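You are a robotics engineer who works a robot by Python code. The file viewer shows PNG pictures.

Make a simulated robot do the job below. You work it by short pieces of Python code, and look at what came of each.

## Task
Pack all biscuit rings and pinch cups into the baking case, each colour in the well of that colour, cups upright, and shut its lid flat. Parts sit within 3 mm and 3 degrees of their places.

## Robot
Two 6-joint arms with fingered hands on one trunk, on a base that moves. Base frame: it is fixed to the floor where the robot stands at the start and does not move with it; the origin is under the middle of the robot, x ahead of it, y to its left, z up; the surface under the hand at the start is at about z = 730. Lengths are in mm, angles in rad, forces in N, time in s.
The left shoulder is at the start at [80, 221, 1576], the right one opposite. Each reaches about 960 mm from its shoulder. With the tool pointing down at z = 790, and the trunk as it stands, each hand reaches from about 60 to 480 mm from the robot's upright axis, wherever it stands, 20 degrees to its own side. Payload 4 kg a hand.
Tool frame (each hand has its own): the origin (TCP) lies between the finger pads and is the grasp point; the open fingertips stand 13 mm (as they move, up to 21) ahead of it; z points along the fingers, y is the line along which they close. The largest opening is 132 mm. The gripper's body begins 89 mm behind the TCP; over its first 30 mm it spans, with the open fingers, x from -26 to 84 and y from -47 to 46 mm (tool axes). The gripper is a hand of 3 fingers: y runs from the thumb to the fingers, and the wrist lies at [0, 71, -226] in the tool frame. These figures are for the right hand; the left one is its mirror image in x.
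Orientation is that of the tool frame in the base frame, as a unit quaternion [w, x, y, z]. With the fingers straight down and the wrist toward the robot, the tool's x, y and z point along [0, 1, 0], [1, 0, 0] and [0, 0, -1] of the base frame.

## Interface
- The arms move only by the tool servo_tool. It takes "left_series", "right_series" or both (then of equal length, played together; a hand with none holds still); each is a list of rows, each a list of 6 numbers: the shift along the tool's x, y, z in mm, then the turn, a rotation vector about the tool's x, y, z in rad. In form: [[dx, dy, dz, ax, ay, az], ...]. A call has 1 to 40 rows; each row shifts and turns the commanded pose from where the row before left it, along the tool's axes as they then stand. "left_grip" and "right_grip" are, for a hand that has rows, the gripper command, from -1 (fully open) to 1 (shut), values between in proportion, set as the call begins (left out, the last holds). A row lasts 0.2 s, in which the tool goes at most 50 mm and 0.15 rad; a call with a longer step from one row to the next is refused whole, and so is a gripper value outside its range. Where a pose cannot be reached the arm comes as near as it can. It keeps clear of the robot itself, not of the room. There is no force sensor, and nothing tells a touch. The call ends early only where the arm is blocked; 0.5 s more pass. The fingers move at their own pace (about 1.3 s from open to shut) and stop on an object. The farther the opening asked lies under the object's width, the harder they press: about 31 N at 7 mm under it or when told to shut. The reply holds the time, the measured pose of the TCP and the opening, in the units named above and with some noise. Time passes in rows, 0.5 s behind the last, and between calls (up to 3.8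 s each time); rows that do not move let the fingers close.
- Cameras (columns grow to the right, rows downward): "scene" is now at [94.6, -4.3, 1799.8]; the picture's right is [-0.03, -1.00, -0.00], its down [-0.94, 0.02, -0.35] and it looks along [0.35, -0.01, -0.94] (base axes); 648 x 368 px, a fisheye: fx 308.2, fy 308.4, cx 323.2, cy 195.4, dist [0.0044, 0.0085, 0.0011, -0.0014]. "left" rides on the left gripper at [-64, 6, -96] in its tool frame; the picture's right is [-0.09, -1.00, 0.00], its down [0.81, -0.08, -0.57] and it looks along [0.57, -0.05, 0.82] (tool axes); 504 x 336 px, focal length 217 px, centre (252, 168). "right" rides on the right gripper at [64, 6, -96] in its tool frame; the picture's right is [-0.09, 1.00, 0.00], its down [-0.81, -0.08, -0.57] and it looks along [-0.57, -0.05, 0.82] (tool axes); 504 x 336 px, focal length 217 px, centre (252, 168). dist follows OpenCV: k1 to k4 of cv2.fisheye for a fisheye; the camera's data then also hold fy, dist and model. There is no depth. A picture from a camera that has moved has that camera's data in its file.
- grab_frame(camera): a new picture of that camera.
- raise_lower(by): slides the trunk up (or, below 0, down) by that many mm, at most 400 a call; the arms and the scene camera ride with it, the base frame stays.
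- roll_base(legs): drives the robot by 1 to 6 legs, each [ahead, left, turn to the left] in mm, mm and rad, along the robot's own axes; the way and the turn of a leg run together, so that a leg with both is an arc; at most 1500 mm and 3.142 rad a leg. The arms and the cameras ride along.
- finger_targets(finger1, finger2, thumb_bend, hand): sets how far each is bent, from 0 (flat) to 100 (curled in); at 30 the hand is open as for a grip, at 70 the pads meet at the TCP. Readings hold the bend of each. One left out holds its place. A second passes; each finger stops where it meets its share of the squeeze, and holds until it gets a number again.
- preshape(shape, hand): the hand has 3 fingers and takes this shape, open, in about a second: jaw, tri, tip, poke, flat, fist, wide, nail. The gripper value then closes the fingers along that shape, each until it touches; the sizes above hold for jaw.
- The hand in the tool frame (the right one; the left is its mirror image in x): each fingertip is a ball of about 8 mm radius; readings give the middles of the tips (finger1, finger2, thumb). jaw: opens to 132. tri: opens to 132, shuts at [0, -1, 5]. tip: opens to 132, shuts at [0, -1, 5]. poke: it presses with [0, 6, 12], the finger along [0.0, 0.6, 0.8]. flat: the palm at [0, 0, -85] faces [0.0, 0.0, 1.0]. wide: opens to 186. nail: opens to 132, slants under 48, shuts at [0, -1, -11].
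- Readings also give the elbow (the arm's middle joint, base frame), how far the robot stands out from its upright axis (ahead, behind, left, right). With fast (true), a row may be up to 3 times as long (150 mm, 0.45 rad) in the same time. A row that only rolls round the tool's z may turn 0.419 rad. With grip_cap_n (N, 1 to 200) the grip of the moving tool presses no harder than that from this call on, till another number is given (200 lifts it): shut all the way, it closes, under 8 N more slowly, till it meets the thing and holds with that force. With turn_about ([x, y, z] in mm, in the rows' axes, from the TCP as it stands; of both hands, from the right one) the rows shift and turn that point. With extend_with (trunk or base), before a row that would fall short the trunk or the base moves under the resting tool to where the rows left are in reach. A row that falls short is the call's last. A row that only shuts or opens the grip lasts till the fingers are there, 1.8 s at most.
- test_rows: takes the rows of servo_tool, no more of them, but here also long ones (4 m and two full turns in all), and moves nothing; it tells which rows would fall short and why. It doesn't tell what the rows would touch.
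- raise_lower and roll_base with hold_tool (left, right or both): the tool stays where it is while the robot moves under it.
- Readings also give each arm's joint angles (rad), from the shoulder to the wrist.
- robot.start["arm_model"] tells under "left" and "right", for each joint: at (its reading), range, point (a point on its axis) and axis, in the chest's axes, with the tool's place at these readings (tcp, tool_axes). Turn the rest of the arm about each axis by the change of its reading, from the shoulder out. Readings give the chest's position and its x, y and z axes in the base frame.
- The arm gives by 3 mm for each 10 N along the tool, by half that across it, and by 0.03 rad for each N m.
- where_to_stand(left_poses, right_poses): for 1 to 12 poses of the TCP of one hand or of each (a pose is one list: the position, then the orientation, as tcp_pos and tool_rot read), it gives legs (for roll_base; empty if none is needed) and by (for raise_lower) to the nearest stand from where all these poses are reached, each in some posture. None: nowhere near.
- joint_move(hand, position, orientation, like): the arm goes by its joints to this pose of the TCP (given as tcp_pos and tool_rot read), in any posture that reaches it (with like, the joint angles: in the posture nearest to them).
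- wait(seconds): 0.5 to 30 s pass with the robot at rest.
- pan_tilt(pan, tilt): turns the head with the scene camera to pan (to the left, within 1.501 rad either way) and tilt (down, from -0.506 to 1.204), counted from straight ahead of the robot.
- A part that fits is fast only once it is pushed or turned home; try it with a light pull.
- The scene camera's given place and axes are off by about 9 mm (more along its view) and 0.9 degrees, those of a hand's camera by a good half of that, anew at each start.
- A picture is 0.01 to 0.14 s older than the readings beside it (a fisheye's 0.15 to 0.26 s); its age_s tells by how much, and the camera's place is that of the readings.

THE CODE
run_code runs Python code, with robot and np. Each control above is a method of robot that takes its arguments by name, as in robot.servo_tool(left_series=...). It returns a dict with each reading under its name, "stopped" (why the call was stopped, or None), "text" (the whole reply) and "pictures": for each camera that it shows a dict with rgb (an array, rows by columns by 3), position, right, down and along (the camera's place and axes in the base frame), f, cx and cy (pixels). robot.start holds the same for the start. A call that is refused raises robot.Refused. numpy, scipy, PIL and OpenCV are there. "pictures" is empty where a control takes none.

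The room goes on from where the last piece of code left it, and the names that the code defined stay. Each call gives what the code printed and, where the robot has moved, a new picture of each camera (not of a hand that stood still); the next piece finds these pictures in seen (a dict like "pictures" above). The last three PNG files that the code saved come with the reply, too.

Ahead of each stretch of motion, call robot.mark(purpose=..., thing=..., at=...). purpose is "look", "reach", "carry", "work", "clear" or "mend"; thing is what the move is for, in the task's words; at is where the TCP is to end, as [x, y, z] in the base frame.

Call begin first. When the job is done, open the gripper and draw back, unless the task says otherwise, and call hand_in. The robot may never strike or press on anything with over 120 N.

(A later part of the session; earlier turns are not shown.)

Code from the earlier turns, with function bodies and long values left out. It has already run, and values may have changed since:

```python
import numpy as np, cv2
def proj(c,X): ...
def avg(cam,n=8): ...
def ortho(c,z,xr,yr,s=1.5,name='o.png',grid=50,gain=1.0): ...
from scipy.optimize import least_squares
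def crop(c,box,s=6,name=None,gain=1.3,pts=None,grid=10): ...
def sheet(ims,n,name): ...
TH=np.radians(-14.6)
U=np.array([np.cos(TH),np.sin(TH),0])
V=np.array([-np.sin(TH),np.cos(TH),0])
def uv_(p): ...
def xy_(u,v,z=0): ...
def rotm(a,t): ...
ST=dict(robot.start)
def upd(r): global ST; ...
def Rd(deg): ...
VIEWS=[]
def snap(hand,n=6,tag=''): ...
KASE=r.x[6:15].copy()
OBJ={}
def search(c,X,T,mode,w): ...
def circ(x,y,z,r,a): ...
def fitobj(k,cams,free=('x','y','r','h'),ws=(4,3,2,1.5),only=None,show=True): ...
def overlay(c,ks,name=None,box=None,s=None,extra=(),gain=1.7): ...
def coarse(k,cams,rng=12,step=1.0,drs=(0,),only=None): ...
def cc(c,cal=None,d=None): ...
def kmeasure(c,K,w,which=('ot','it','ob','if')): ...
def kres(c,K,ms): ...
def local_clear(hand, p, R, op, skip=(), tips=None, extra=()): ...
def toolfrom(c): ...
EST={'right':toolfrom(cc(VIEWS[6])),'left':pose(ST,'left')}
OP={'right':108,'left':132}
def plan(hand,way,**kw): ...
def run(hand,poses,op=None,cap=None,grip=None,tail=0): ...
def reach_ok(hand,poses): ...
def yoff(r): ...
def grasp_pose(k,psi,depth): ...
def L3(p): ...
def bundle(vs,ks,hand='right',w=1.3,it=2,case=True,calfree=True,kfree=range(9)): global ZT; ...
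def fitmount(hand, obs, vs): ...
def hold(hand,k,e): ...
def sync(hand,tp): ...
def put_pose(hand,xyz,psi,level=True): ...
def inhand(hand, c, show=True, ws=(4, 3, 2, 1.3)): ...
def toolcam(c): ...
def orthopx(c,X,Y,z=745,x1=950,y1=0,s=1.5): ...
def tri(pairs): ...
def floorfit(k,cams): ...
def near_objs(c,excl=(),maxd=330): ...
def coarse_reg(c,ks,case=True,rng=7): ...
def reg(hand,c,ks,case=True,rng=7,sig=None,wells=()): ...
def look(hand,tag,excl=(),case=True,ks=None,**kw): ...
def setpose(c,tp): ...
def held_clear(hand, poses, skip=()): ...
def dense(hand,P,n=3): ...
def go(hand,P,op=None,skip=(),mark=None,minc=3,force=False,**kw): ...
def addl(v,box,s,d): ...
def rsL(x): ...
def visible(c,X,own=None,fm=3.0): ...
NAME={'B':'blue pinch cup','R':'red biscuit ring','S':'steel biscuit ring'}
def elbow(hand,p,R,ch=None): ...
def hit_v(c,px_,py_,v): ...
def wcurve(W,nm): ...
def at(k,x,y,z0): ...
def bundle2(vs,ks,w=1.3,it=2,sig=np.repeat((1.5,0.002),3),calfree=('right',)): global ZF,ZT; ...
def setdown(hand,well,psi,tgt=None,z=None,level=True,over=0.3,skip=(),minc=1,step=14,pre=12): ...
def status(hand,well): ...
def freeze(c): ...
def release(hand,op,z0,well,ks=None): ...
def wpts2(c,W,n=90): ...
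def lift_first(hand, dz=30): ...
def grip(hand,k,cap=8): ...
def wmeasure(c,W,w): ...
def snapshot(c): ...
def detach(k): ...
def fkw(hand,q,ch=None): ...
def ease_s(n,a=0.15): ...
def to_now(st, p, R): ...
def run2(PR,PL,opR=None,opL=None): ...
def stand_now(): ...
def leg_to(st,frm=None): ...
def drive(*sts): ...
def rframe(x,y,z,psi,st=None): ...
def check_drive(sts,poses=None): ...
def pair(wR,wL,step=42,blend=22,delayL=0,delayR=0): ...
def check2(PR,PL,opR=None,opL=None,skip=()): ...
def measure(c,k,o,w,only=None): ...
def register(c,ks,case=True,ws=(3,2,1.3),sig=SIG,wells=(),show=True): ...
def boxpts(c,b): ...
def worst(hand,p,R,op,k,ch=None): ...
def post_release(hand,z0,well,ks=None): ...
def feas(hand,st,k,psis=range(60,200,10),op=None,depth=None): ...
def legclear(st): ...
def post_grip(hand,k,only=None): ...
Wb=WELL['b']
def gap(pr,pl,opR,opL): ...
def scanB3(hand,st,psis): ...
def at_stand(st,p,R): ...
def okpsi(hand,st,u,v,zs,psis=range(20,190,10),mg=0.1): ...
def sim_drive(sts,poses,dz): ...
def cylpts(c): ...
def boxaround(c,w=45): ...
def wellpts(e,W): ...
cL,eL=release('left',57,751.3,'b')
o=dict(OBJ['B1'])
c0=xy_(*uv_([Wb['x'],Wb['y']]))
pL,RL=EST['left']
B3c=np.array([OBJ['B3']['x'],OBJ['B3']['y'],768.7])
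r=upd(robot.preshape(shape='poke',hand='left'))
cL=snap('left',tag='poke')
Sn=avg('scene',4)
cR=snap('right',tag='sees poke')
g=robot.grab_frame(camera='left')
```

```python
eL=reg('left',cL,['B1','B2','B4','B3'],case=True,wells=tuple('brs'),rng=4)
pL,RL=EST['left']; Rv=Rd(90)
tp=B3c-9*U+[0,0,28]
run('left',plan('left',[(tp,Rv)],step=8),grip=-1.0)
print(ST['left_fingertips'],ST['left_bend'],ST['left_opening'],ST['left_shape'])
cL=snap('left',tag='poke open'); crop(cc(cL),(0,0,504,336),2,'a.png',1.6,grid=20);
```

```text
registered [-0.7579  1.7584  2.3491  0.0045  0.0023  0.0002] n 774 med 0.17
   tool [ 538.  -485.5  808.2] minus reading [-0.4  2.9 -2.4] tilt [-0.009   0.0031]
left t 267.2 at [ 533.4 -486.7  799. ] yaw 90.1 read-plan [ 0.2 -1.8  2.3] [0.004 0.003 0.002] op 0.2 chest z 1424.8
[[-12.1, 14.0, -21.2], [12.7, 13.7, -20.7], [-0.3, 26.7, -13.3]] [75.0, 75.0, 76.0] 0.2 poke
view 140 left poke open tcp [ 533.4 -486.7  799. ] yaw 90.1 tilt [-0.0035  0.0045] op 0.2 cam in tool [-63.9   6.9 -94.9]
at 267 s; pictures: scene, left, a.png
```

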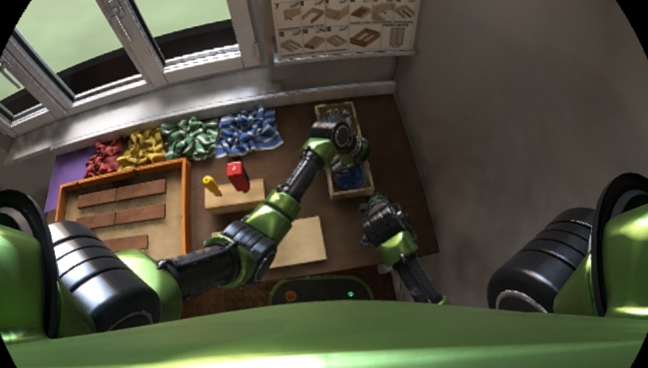

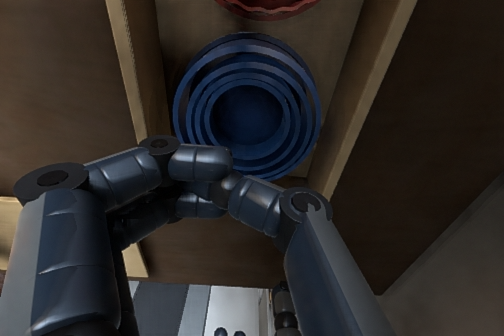

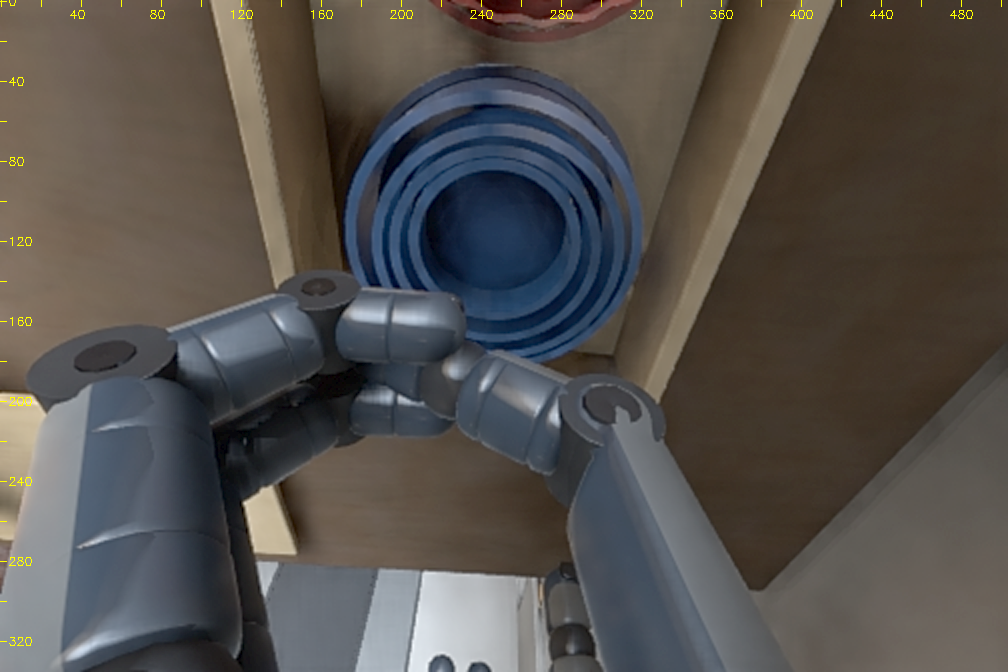

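```python
r=upd(robot.finger_targets(thumb_bend=62,hand='left')); print(r['stopped'],ST['left_fingertips'],ST['left_bend'],ST['left_opening'],ST['left_shape'],ST['clock'])
cL=snap('left',tag='thumb out'); crop(cc(cL),(0,0,504,336),2,'a.png',1.6,grid=20);
```

```text
None [[-11.7, 15.1, -23.6], [13.1, 15.1, -24.1], [-0.1, 27.8, -18.3]] [75.0, 75.0, 83.0] 3.5 fingers 268.0
view 141 left thumb out tcp [ 533.4 -486.8  799.1] yaw 90.0 tilt [-0.0035  0.0045] op 3.5 cam in tool [-63.9   7.2 -94.9]
at 268 s; pictures: scene, left, a.png
```

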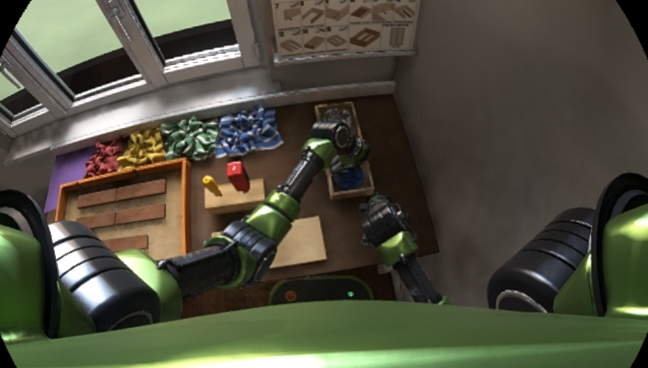

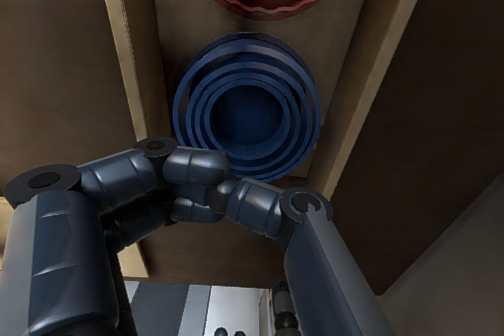

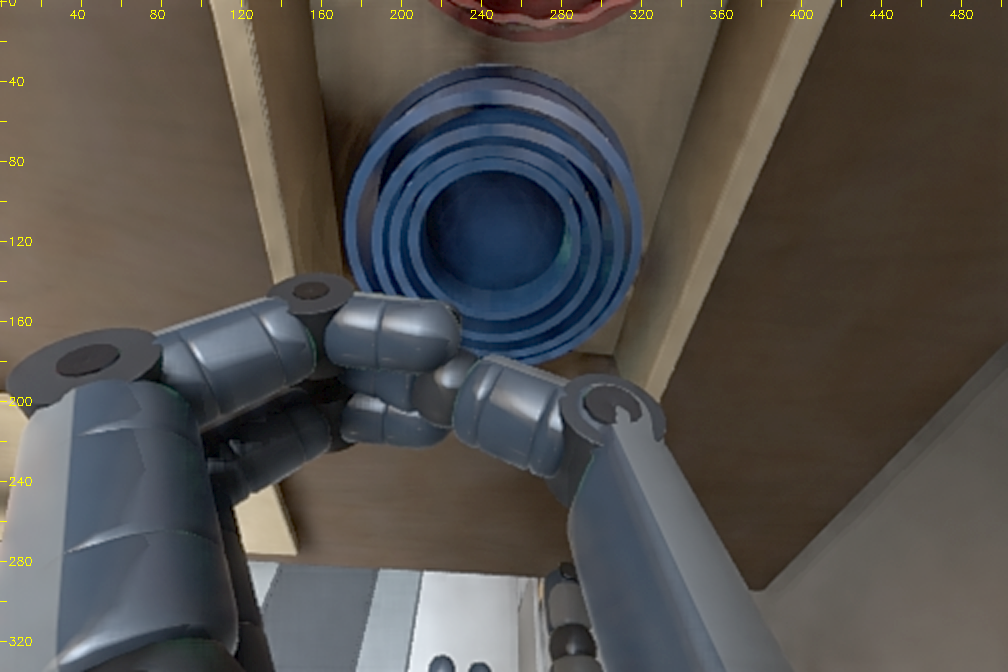

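```python
pL,RL=EST['left']
run('left',plan('left',[(pL+[0,0,14]+20*V,RL)],step=16),cap=200)
r=upd(robot.preshape(shape='jaw',hand='left')); OP['left']=132; print(r['stopped'],ST['left_fingertips'],ST['left_bend'],ST['left_opening'],ST['left_shape'],ST['clock'])
```

```text
left t 269.2 at [ 534.2 -466.6  811.6] yaw 90.0 read-plan [ 1.  -2.   0.9] [0.004 0.003 0.   ] op 2.9 chest z 1424.8
None [[-13.0, 71.1, 5.9], [11.6, 72.1, 5.7], [0.1, -68.5, 6.9]] [31.0, 31.0, 30.0] 131.7 jaw 270.1
at 270 s; pictures: scene, left
```

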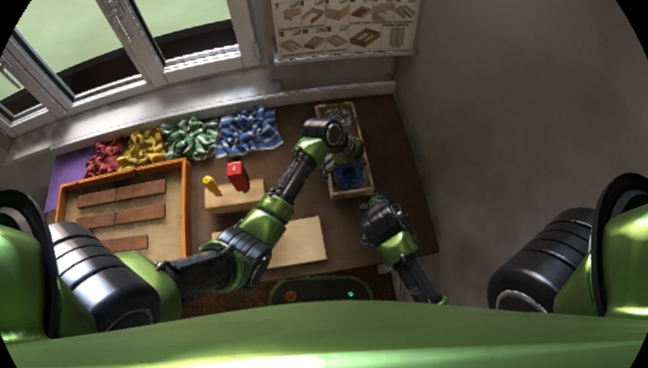

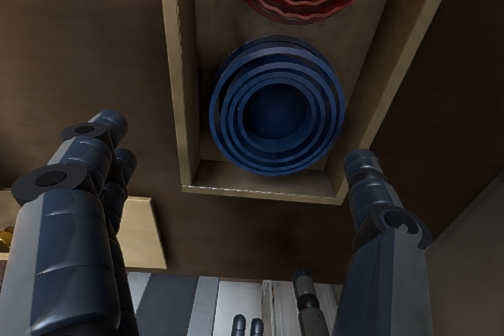

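```python
Rv=Rd(90); th=np.array([0,-60.5,4.2])
tp=B3c-8*U+[0,0,15]-Rv@th
P=plan('left',[(tp+[0,0,10],Rv),(tp,Rv)],step=20,blend=6)
OP['left']=104
if go('left',P,op=104,mark=('mend',NAME['B'],tp-[0,0,15]-10*U)):
    cL,eL=look('left','thumb over B3',wells=tuple('brs')); print(ST['left_fingertips'])
    fitobj('B3',[eL],free=('x','y'),ws=(1.5,1.2),only=('to','ti'))
    th=np.array(ST['left_fingertips'][2]); ball=EST['left'][0]+EST['left'][1]@th; print('ball minus B3 centre',uv_(ball-[OBJ['B3']['x'],OBJ['B3']['y'],768.7]))
    d=ball-eL['position']; d/=np.linalg.norm(d); a1=np.cross(d,[0,0,1.]); a1/=np.linalg.norm(a1); a2=np.cross(d,a1); an=np.linspace(0,6.28,30)
    overlay(eL,['B3','B4'],name='a.png',extra=[(proj(eL,ball+8*(np.outer(np.cos(an),a1)+np.outer(np.sin(an),a2))),(255,0,255))],box=(270,60,430,220),s=6)
```

```text
left n 5 joint margin 0.81 max step 0.02 [('table', (45, 4)), ('redtool', (91, 4)), ('lid', (92, 4)), ('other', (101, 0)), ('block', (126, 4))]
   finger clearance ('B2', 6.1) held clearance (99,)
every row is in reach
left t 271.6 at [ 534.8 -425.9  790.2] yaw 90.0 read-plan [ 0.7 -1.7  2.3] [0.004 0.003 0.   ] op 103.8 chest z 1424.8
view 142 left thumb over B3 tcp [ 534.8 -425.9  790.2] yaw 90.0 tilt [-0.0035  0.0045] op 103.8 cam in tool [-62.8   4.6 -95.8]
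registered [-1.2149 -0.0801  1.8049  0.003  -0.0011 -0.0029] n 953 med 0.15
   tool [ 534.  -424.6  787.6] minus reading [-0.5  1.5 -2.6] tilt [-0.0007  0.0058]
[[-11.8, 60.4, 5.6], [11.7, 60.6, 5.0], [-0.4, -61.1, 4.2]]
B3 xy 402.0 -605.9 uv [ 541.7 -485. ] d 53.9 h 17.4 z0 751.3 t 3.2 n 155 med 0.09
ball minus B3 centre [-7.2 -0.7 14.4]
at 272 s; pictures: scene, left, a.png
```

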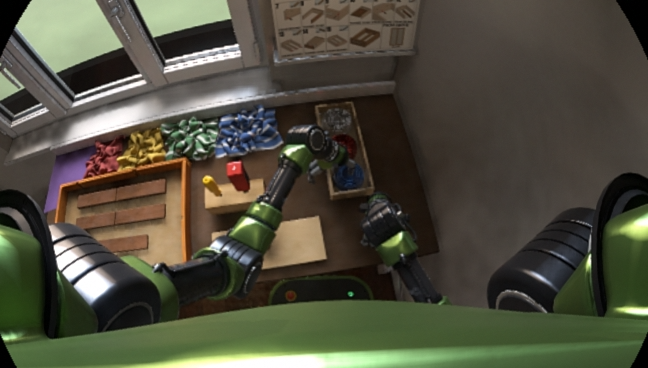

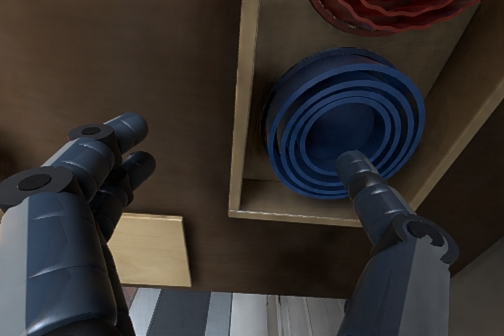

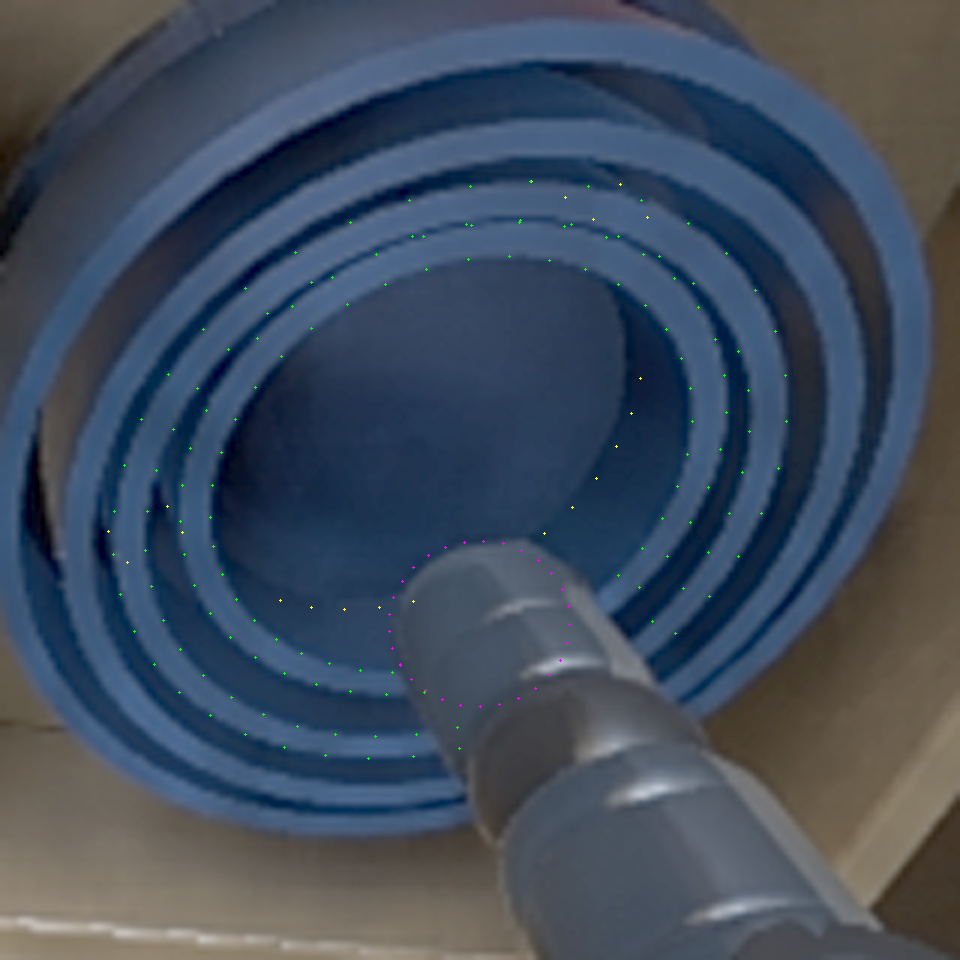

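```python
pL,RL=EST['left']; uB,vB=uv_([OBJ['B3']['x'],OBJ['B3']['y']])
def tcp_for(u,v,z): return xy_(u,v,z)-RL@th
way=[tcp_for(533.5,vB,778),tcp_for(532,vB,771),tcp_for(529.5,vB,769.2),tcp_for(527,vB,769.2),tcp_for(525.5,vB,769.2),tcp_for(524.3,vB,769.2),tcp_for(523.3,vB,769.2)]
P=[(p,RL) for p in way]
print(min(local_clear('left',p,R,104,('B1','B2','B3','B4'))[0][1] for p,R in P))
if reach_ok('left',P):
    run('left',P)
    cL,eL=look('left','B3 nudged',wells=tuple('brs'),excl=('B3',)); print(ST['left_fingertips'])
    coarse('B3',[eL],4,0.5,only=('to','ti')); fitobj('B3',[eL],free=('x','y'),ws=(1.5,1.2),only=('to','ti')); print('B3 off',uv_([OBJ['B3']['x']-Wb['x'],OBJ['B3']['y']-Wb['y']]))
    ball=EST['left'][0]+EST['left'][1]@th; print('ball minus B3 centre',uv_(ball-[OBJ['B3']['x'],OBJ['B3']['y'],768.7]))
    overlay(eL,['B3','B4'],name='a.png',box=(270,60,450,220),s=6)
```

```text
33.7
every row is in reach
left t 273.5 at [ 523.7 -425.   776.6] yaw 90.1 read-plan [ 0.6 -1.3  2.9] [-0.001  0.003  0.   ] op 104.0 chest z 1424.8
view 143 left B3 nudged tcp [ 523.7 -425.   776.6] yaw 90.1 tilt [-0.0035  0.0045] op 104.0 cam in tool [-64.6   5.2 -95.4]
registered [-0.5404  1.717   2.6984  0.0024 -0.0026 -0.0027] n 730 med 0.16
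   tool [ 522.8 -423.6  773.9] minus reading [-0.6  1.6 -2.7] tilt [-0.0003  0.007 ]
[[-11.8, 60.4, 5.6], [11.7, 60.6, 5.0], [-0.4, -61.1, 4.2]]
B3 xy 398.8 -605.1 uv [ 538.4 -485.1] d 53.9 h 17.4 z0 751.3 t 3.2 n 168 med 0.08
B3 off [-0.4  0.1]
ball minus B3 centre [-15.2   0.4   0.6]
at 274 s; pictures: scene, left, a.png
```

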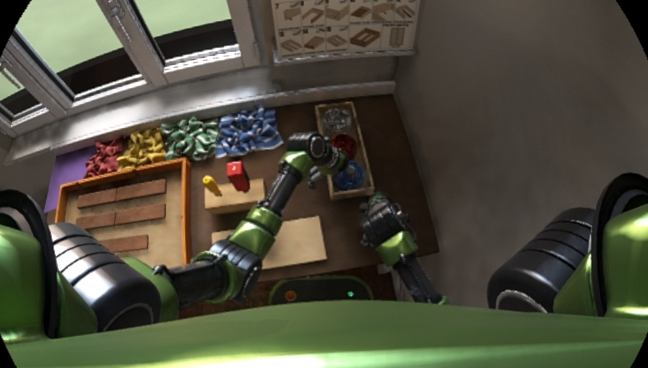

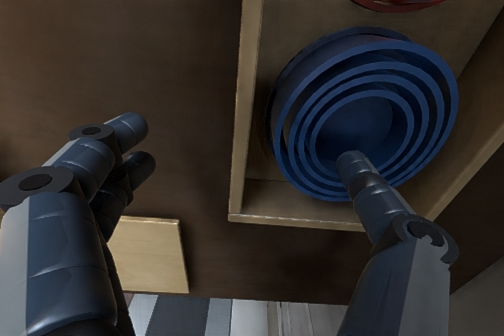

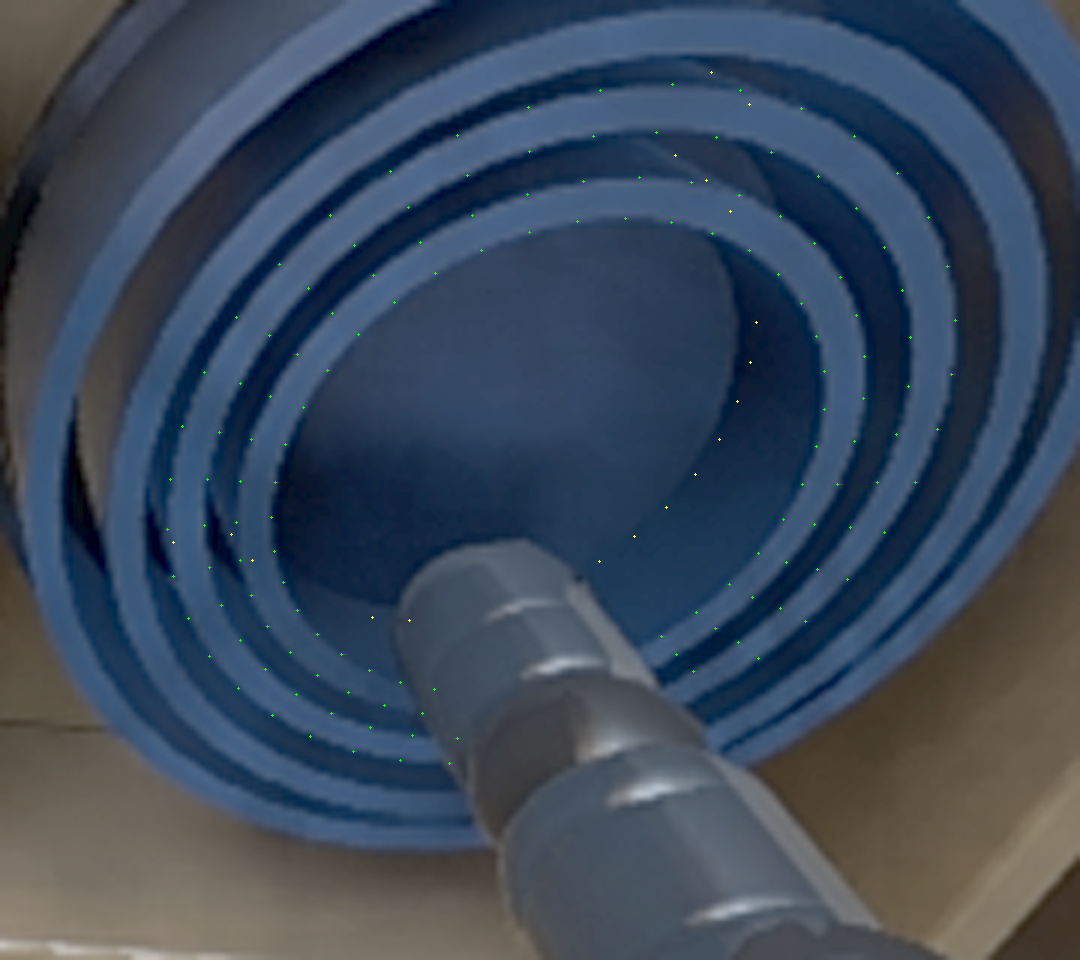

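```python
def lidview(i,s=None,m=25,pts=None):
    c=cc(VIEWS[i]); q=proj(c,xy_(360,-199,750)); H,W=c['rgb'].shape[:2]
    box=(int(np.clip(q[0]-m,0,W-2*m)),int(np.clip(q[1]-m,0,H-2*m))); box=box+(box[0]+2*m,box[1]+2*m)
    return crop(c,box,s or int(400/(2*m)),None,1.4,pts(c) if pts else None,10)
good=[]
for i,c in enumerate(VIEWS):
    e=cc(c); X=xy_(360,-199,750); d=X-e['position']
    if d@e['along']>50:
        q=proj(e,X)
        if 5<q[0]<499 and 5<q[1]<331 and np.linalg.norm(d)<450: good.append((i,c['hand'],q.round(),round(np.linalg.norm(d)),round(np.degrees(np.arcsin(-d[2]/np.linalg.norm(d))))))
print(good)
sheet([lidview(i,m=33,s=6) for i in (62,77,88,110,135,49,44,50)],4,'a.png')
```

```text
[(4, 'right', array([464., 145.]), 380, 39), (6, 'right', array([464., 145.]), 381, 39), (39, 'left', array([290., 251.]), 369, 33), (44, 'left', array([290., 293.]), 435, 24), (49, 'right', array([493.,  89.]), 252, 42), (62, 'left', array([93., 56.]), 218, 56), (77, 'left', array([73., 56.]), 246, 53), (88, 'left', array([92., 60.]), 222, 56), (110, 'left', array([167.,  54.]), 346, 69), (121, 'left', array([298., 287.]), 367, 25), (127, 'left', array([287., 256.]), 404, 32), (135, 'right', array([331., 284.]), 403, 25), (139, 'right', array([331., 284.]), 404, 25), (142, 'left', array([ 29., 254.]), 356, 23), (143, 'left', array([ 13., 260.]), 343, 21)]
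at 274 s; pictures: a.png
```

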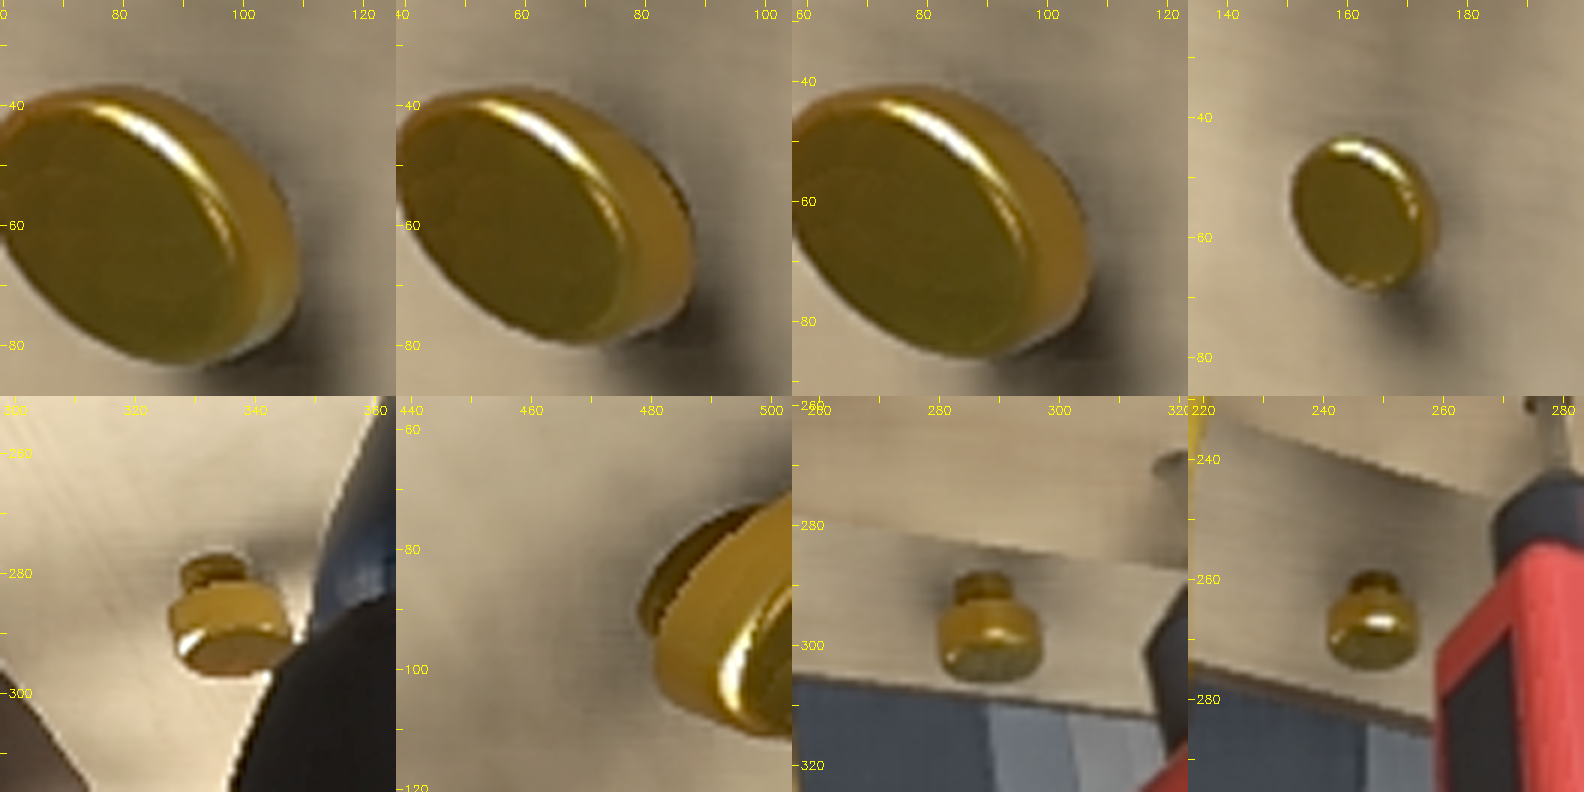

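```python
sheet([crop(VIEWS[135],(235,180,375,250),7,None,1.8),crop(VIEWS[143],(90,205,230,305),7,None,1.8),crop(VIEWS[62],(220,30,360,200),4,None,1.8),crop(VIEWS[51],(300,0,504,200),4,None,1.8)],2,'a.png')
```

```text
at 274 s; pictures: a.png
```

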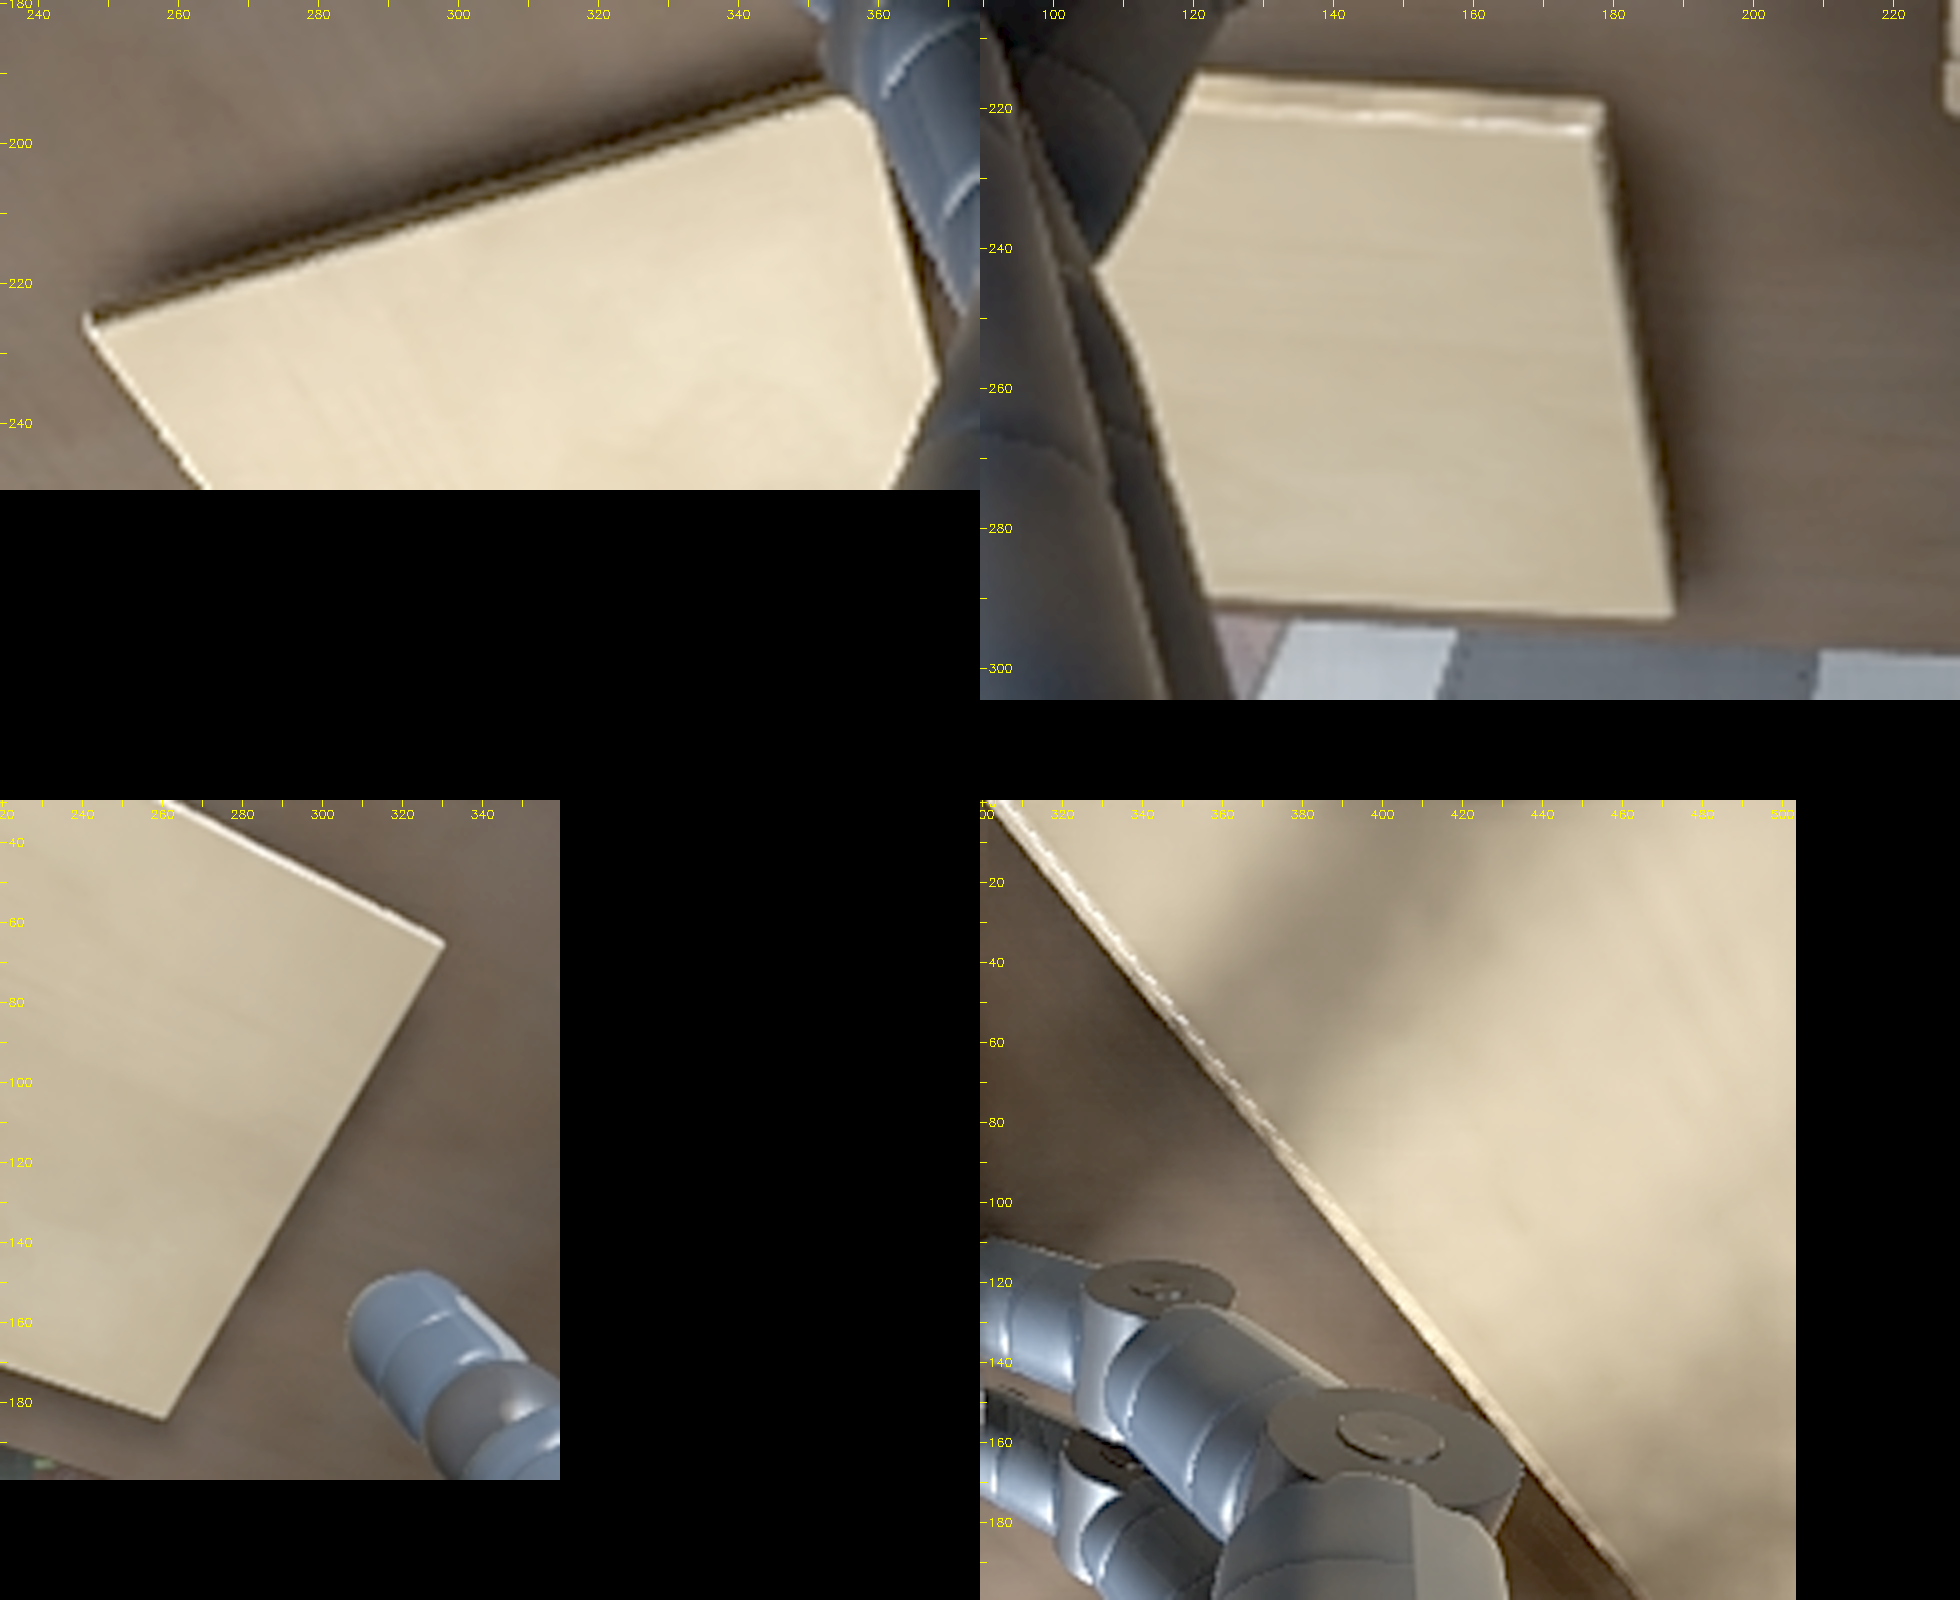

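```python
e135=cc(VIEWS[135]); e143=cc(VIEWS[143]); e62=cc(VIEWS[62]); e110=cc(VIEWS[110]); e49=cc(VIEWS[49])
X,err=tri([(e135,np.array([247.6,226.9])),(e143,np.array([177.0,223.5]))]); print(uv_(X),err)
X,err=tri([(e135,np.array([247.6,226.9])),(e62,np.array([330.0,65.8]))]); print(uv_(X),err)
X,err=tri([(e135,np.array([246.6,224.0])),(e143,np.array([178.6,219.0]))]); print('bottom',uv_(X),err)
X,err=tri([(e62,np.array([260.5,184.3])),(e143,np.array([188.6,292.8]))]); print(uv_(X),err)
```

```text
[ 424.2 -368.1  741.4] [0.1, 0.1]
[ 424.5 -368.9  742.1] [0.5, 0.9]
bottom [ 425.4 -368.6  736.9] [0.1, 0.1]
[ 289.9 -369.8  742.3] [0.5, 0.4]
at 274 s; pictures: none, as the robot has not moved
```

```python
LID=dict(c=xy_(357.5,-196.5,742.0),R=rotm([0,0,1],TH+np.pi/2),hl=173.0,hw=67.7,tp=5.8)   # R: x along the length, z up
def lid_lines(L):
    hl,hw,tp=L['hl'],L['hw'],L['tp']; cs=[(-hl,-hw),(hl,-hw),(hl,hw),(-hl,hw)]; ns=[(0,-1),(1,0),(0,1),(-1,0)]; out=[]
    for i in range(4):
        for z,ty in ((0,'t'),(-tp,'b')): out.append((i,ty,L['c']+L['R']@np.r_[cs[i],z],L['c']+L['R']@np.r_[cs[(i+1)%4],z],L['R']@np.r_[ns[i],0]))
    return out
def lmeasure(c,L,w,tys='tb',step=7,minpx=2.2):
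    out=[]; t_=dict(c); t_['objs']={}
    for i,ty,A,B,n in lid_lines(L):
        if ty not in tys: continue
        T=(B-A)/np.linalg.norm(B-A); t=np.linspace(.03,.97,int(np.linalg.norm(B-A)/step)); X=A+t[:,None]*(B-A); face=n@(c['position']-A)
        if ty=='b' and face<5: continue
        ok=visible(t_,X,'case' if L.get('up') else None)
        if face>0:   # side face in view: it must be wide enough to tell its two edges apart
            other=X+L['R'][:,2]*L['tp']*(1 if ty=='b' else -1); p0=proj(c,X); tt=proj(c,X+T)-p0; tt/=np.linalg.norm(tt,axis=1,keepdims=True); dd=proj(c,other)-p0
            ok&=abs(dd[:,0]*tt[:,1]-dd[:,1]*tt[:,0])>(minpx if ty=='b' else 3.5)
        dk=X-c['position']; kq=L['c']+L['R'][:,2]*18-c['position']; tk=(dk@kq)/(dk*dk).sum(1); ok&=np.linalg.norm(dk*tk[:,None]-kq,axis=1)>22
        if ok.sum()<3: continue
        q,nn,s=search(c,X[ok],np.tile(T,(ok.sum(),1)),'edge',w); g=s>1.5
        if g.sum()>2: out.append((i,ty,t[ok][g],q[g],nn[g],np.minimum(s[g]/6,1)**.5*(0.5 if (ty=='t' and face>0) else 1)))
    return out
def lres(c,L,ms):
    D={(i,ty):(A,B) for i,ty,A,B,n in lid_lines(L)}
    return np.concatenate([((proj(c,D[i,ty][0]+t[:,None]*(D[i,ty][1]-D[i,ty][0]))-q)*n).sum(1)*wt for i,ty,t,q,n,wt in ms]+[np.zeros(0)])
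def lidpts(c,L):
    return [(proj(c,A+np.linspace(0,1,int(np.linalg.norm(B-A)/6))[:,None]*(B-A)),(0,255,0) if ty=='t' else (255,0,255)) for i,ty,A,B,n in lid_lines(L) if ty=='t' or n@(c['position']-A)>0]
idx=[49,51,62,77,88,110,135,142,143]
def fitlid(idx,ws=(6,4,2.5,1.5,1.2)):
    D=np.array([VIEWS[i].get('dcal',np.zeros(6)) for i in idx],float); D0=D.copy()
    for j,i in enumerate(idx):
        if 'dcal' not in VIEWS[i] and VIEWS[i]['hand']=='left': D[j]=D0[j]=[0,1.0,2.0,0.003,-0.002,-0.003]
    sg=np.array([np.repeat((0.6,0.002),3) if 'dcal' in VIEWS[i] else np.repeat((2.0,0.005),3) for i in idx])
    a0=np.arctan2(LID['R'][1,0],LID['R'][0,0]); x=np.r_[LID['c'],a0,LID['hl'],LID['hw'],LID['tp']]
    mk=lambda x:dict(c=x[:3],R=rotm([0,0,1],x[3]),hl=x[4],hw=x[5],tp=x[6])
    for w in ws:
        E=[cc(VIEWS[i],d=D[j]) for j,i in enumerate(idx)]; M=[lmeasure(e,mk(x),w) for e in E]
        for e in E: e['objs']={}
        MK=[kmeasure(e,KASE,max(w,2)) if 'dcal' not in VIEWS[i] else [] for e,i in zip(E,idx)]
        def rs(z):
            d=z[7:].reshape(-1,6); E=[cc(VIEWS[i],d=d[j]) for j,i in enumerate(idx)]
            return np.concatenate([lres(e,mk(z),m) for e,m in zip(E,M)]+[kres(e,KASE,m) for e,m in zip(E,MK)]+[np.tile(((d-D0)/sg).ravel()*0.6/4,16)])
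        r=least_squares(rs,np.r_[x,D.ravel()],loss='soft_l1',f_scale=0.4,x_scale=np.r_[1,1,1,.005,1,1,1,sg.ravel()]); x=r.x[:7]; D=r.x[7:].reshape(-1,6)
        print(w,uv_(x[:3]),'ang %.2f'%np.degrees(x[3]-TH),x[4:].round(2),[ (len(f),round(float(np.median(abs(f))),2)) if len(f) else 0 for f in [lres(cc(VIEWS[i],d=D[j]),mk(x),M[j]) for j,i in enumerate(idx)]])
    LID.update(mk(x)); return D
DL=fitlid(idx); print(DL.round(3))
EL={i:cc(VIEWS[i],d=DL[j]) for j,i in enumerate(idx)}
sheet([crop(EL[i],b,s,None,1.5,lidpts(EL[i],LID),0) for i,b,s in ((135,(235,180,375,330),5),(143,(90,205,230,305),5),(62,(0,0,350,200),2),(110,(10,0,330,140),2))],2,'a.png')
```

```text
6 [ 358.  -194.6  740. ] ang 90.26 [174.05  70.78   0.31] [(3, 0.09), 0, (42, 0.06), (26, 0.17), (40, 0.05), (79, 0.05), (83, 0.1), (23, 0.1), (24, 0.18)]
4 [ 357.1 -197.5  742.8] ang 90.24 [ 171.26   66.7  -911.68] [(4, 0.21), 0, (42, 0.05), (26, 0.16), (41, 0.04), (80, 0.05), (53, 0.05), (11, 0.13), (9, 0.09)]
2.5 [ 357.2 -197.9  742.1] ang 90.26 [ 171.45   67.47 -923.89] [(27, 0.05), (36, 0.06), (53, 0.05), (33, 0.09), (53, 0.04), (97, 0.06), (65, 0.05), (35, 0.1), (33, 0.1)]
1.5 [ 357.1 -197.6  741.9] ang 90.27 [ 171.67   67.57 5546.99] [(25, 0.03), (37, 0.04), (55, 0.06), (32, 0.09), (54, 0.04), (95, 0.06), (65, 0.05), (35, 0.1), (33, 0.09)]
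1.2 [ 357.  -197.4  741.8] ang 90.28 [ 171.83   67.66 2344.45] [(26, 0.04), (37, 0.07), (55, 0.05), (31, 0.07), (53, 0.04), (131, 0.07), (66, 0.04), (36, 0.09), (33, 0.09)]
[[ 0.922  0.64   0.218  0.004 -0.002 -0.001]
 [ 0.617  0.348 -0.291 -0.003 -0.     0.002]
 [-0.625  1.558  2.207  0.011  0.    -0.001]
 [-0.523  3.055  3.44   0.013 -0.    -0.003]
 [-0.806  1.927  3.146  0.011 -0.    -0.002]
 [ 1.144  1.356  2.308  0.004 -0.001 -0.003]
 [ 0.502  0.92   0.507  0.001 -0.     0.002]
 [-1.335 -0.162  1.904  0.004 -0.001 -0.002]
 [-0.557  1.389  2.762  0.003 -0.003 -0.002]]
at 274 s; pictures: a.png
```

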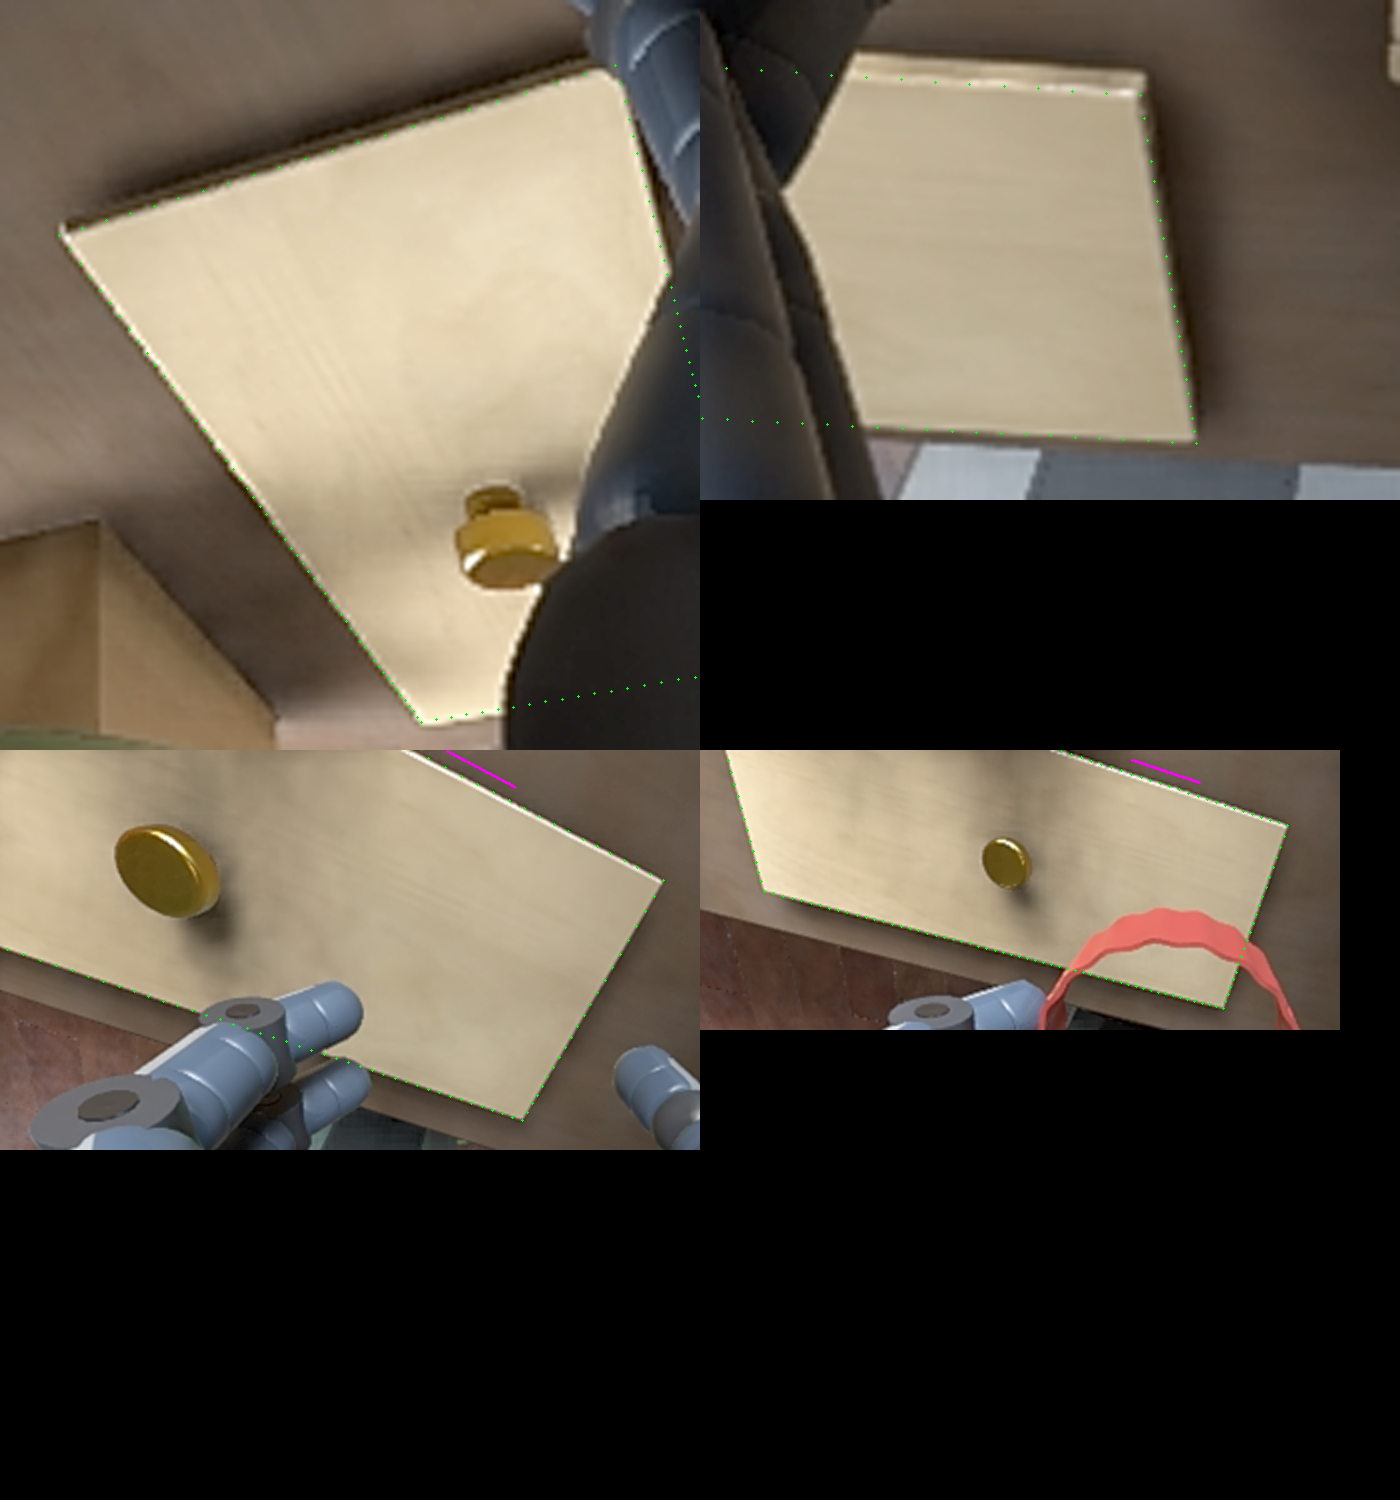

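```python
LID['tp']=5.5
DL=fitlid(idx,ws=(1.6,1.4,1.2)); EL={i:cc(VIEWS[i],d=DL[j]) for j,i in enumerate(idx)}
KN=dict(x=LID['c'][0],y=LID['c'][1],r=14.5,z0=754.0,z1=768.0,rs=8.5)
def knob_sil(c,K,base=None):
    # outline of the head: hull of its two circles
    a=np.linspace(0,2*np.pi,72,endpoint=False); P=np.vstack([circ(K['x'],K['y'],K['z0']+0.6,K['r']-0.3,a),circ(K['x'],K['y'],K['z1']-0.6,K['r']-0.3,a)]); return P
def knobpts(c,K=None):
    K=K or KN; a=np.linspace(0,2*np.pi,36,endpoint=False)
    return [(proj(c,circ(K['x'],K['y'],K['z1'],K['r'],a)),(0,255,0)),(proj(c,circ(K['x'],K['y'],K['z0'],K['r'],a)),(255,0,255)),(proj(c,circ(K['x'],K['y'],LID['c'][2],K['rs'],a)),(0,255,255))]
def kmeas(c,K,w):
    a=np.linspace(0,2*np.pi,48,endpoint=False); out=[]; t_=dict(c); t_['objs']={}
    for nm in ('z1','z0'):
        X=circ(K['x'],K['y'],K[nm],K['r'],a); dv=c['position']-X; face=(np.cos(a)*dv[:,0]+np.sin(a)*dv[:,1])/np.hypot(dv[:,0],dv[:,1])
        ok=visible(t_,X)&((face<-0.1) if nm=='z1' else (face>0.1))
        if ok.sum()<3: continue
        q,n,s=search(c,X[ok],np.c_[-np.sin(a),np.cos(a),0*a][ok],'edge',w); g=s>2; out.append((nm,a[ok][g],q[g],n[g]))
    return out
for w in (5,3,2,1.5):
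    M={i:kmeas(EL[i],KN,w*(1 if i in (62,77,88,49) else 0.6)) for i in (49,62,77,88,110,135)}; ks_=('x','y','r','z0','z1')
    def rs(x):
        K=dict(zip(ks_,x)); return np.concatenate([((proj(EL[i],circ(K['x'],K['y'],K[nm],K['r'],a))-q)*n).sum(1) for i in M for nm,a,q,n in M[i]])
    r=least_squares(rs,[KN[k] for k in ks_],loss='soft_l1',f_scale=0.5); KN.update(zip(ks_,map(float,r.x))); print(uv_([KN['x'],KN['y']]),r.x[2:].round(1),np.median(abs(r.fun)).round(2))
def kv(c,m=36,s=5):
    q=proj(c,np.array([KN['x'],KN['y'],758])); H,W=c['rgb'].shape[:2]; b=(int(np.clip(q[0]-m,0,W-2*m)),int(np.clip(q[1]-m,0,H-2*m))); return crop(c,b+(b[0]+2*m,b[1]+2*m),s,None,1.4,knobpts(c),0)
sheet([kv(EL[i]) for i in (49,62,77,110)]+[kv(c,18,10) for c in (EL[135],cc(VIEWS[44]),cc(VIEWS[50]))]+[crop(EL[143],(130,205,202,277),5,None,1.5,lidpts(EL[143],LID),0)],4,'a.png')
```

```text
1.6 [ 356.8 -196.4  741.4] ang 90.36 [172.79  68.33   4.28] [(3, 0.12), 0, (42, 0.06), (21, 0.07), (40, 0.03), (79, 0.05), (73, 0.05), (23, 0.09), (22, 0.1)]
1.4 [ 357.1 -196.6  741.6] ang 90.29 [172.42  68.1    4.55] [(3, 0.12), 0, (41, 0.05), (21, 0.07), (40, 0.05), (78, 0.05), (65, 0.06), (17, 0.1), (19, 0.11)]
1.2 [ 357.1 -196.5  741.4] ang 90.29 [172.56  68.28   4.28] [(3, 0.14), 0, (42, 0.05), (21, 0.07), (40, 0.04), (78, 0.05), (65, 0.06), (23, 0.09), (19, 0.09)]
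[ 356.9 -197.8] [ 13.6 752.3 765.2] 0.59
[ 356.5 -197.2] [ 14.4 752.6 762.2] 0.27
[ 356.5 -197.3] [ 14.5 752.8 762.2] 0.24
[ 356.5 -197.3] [ 14.6 752.9 762.1] 0.23
at 274 s; pictures: a.png
```

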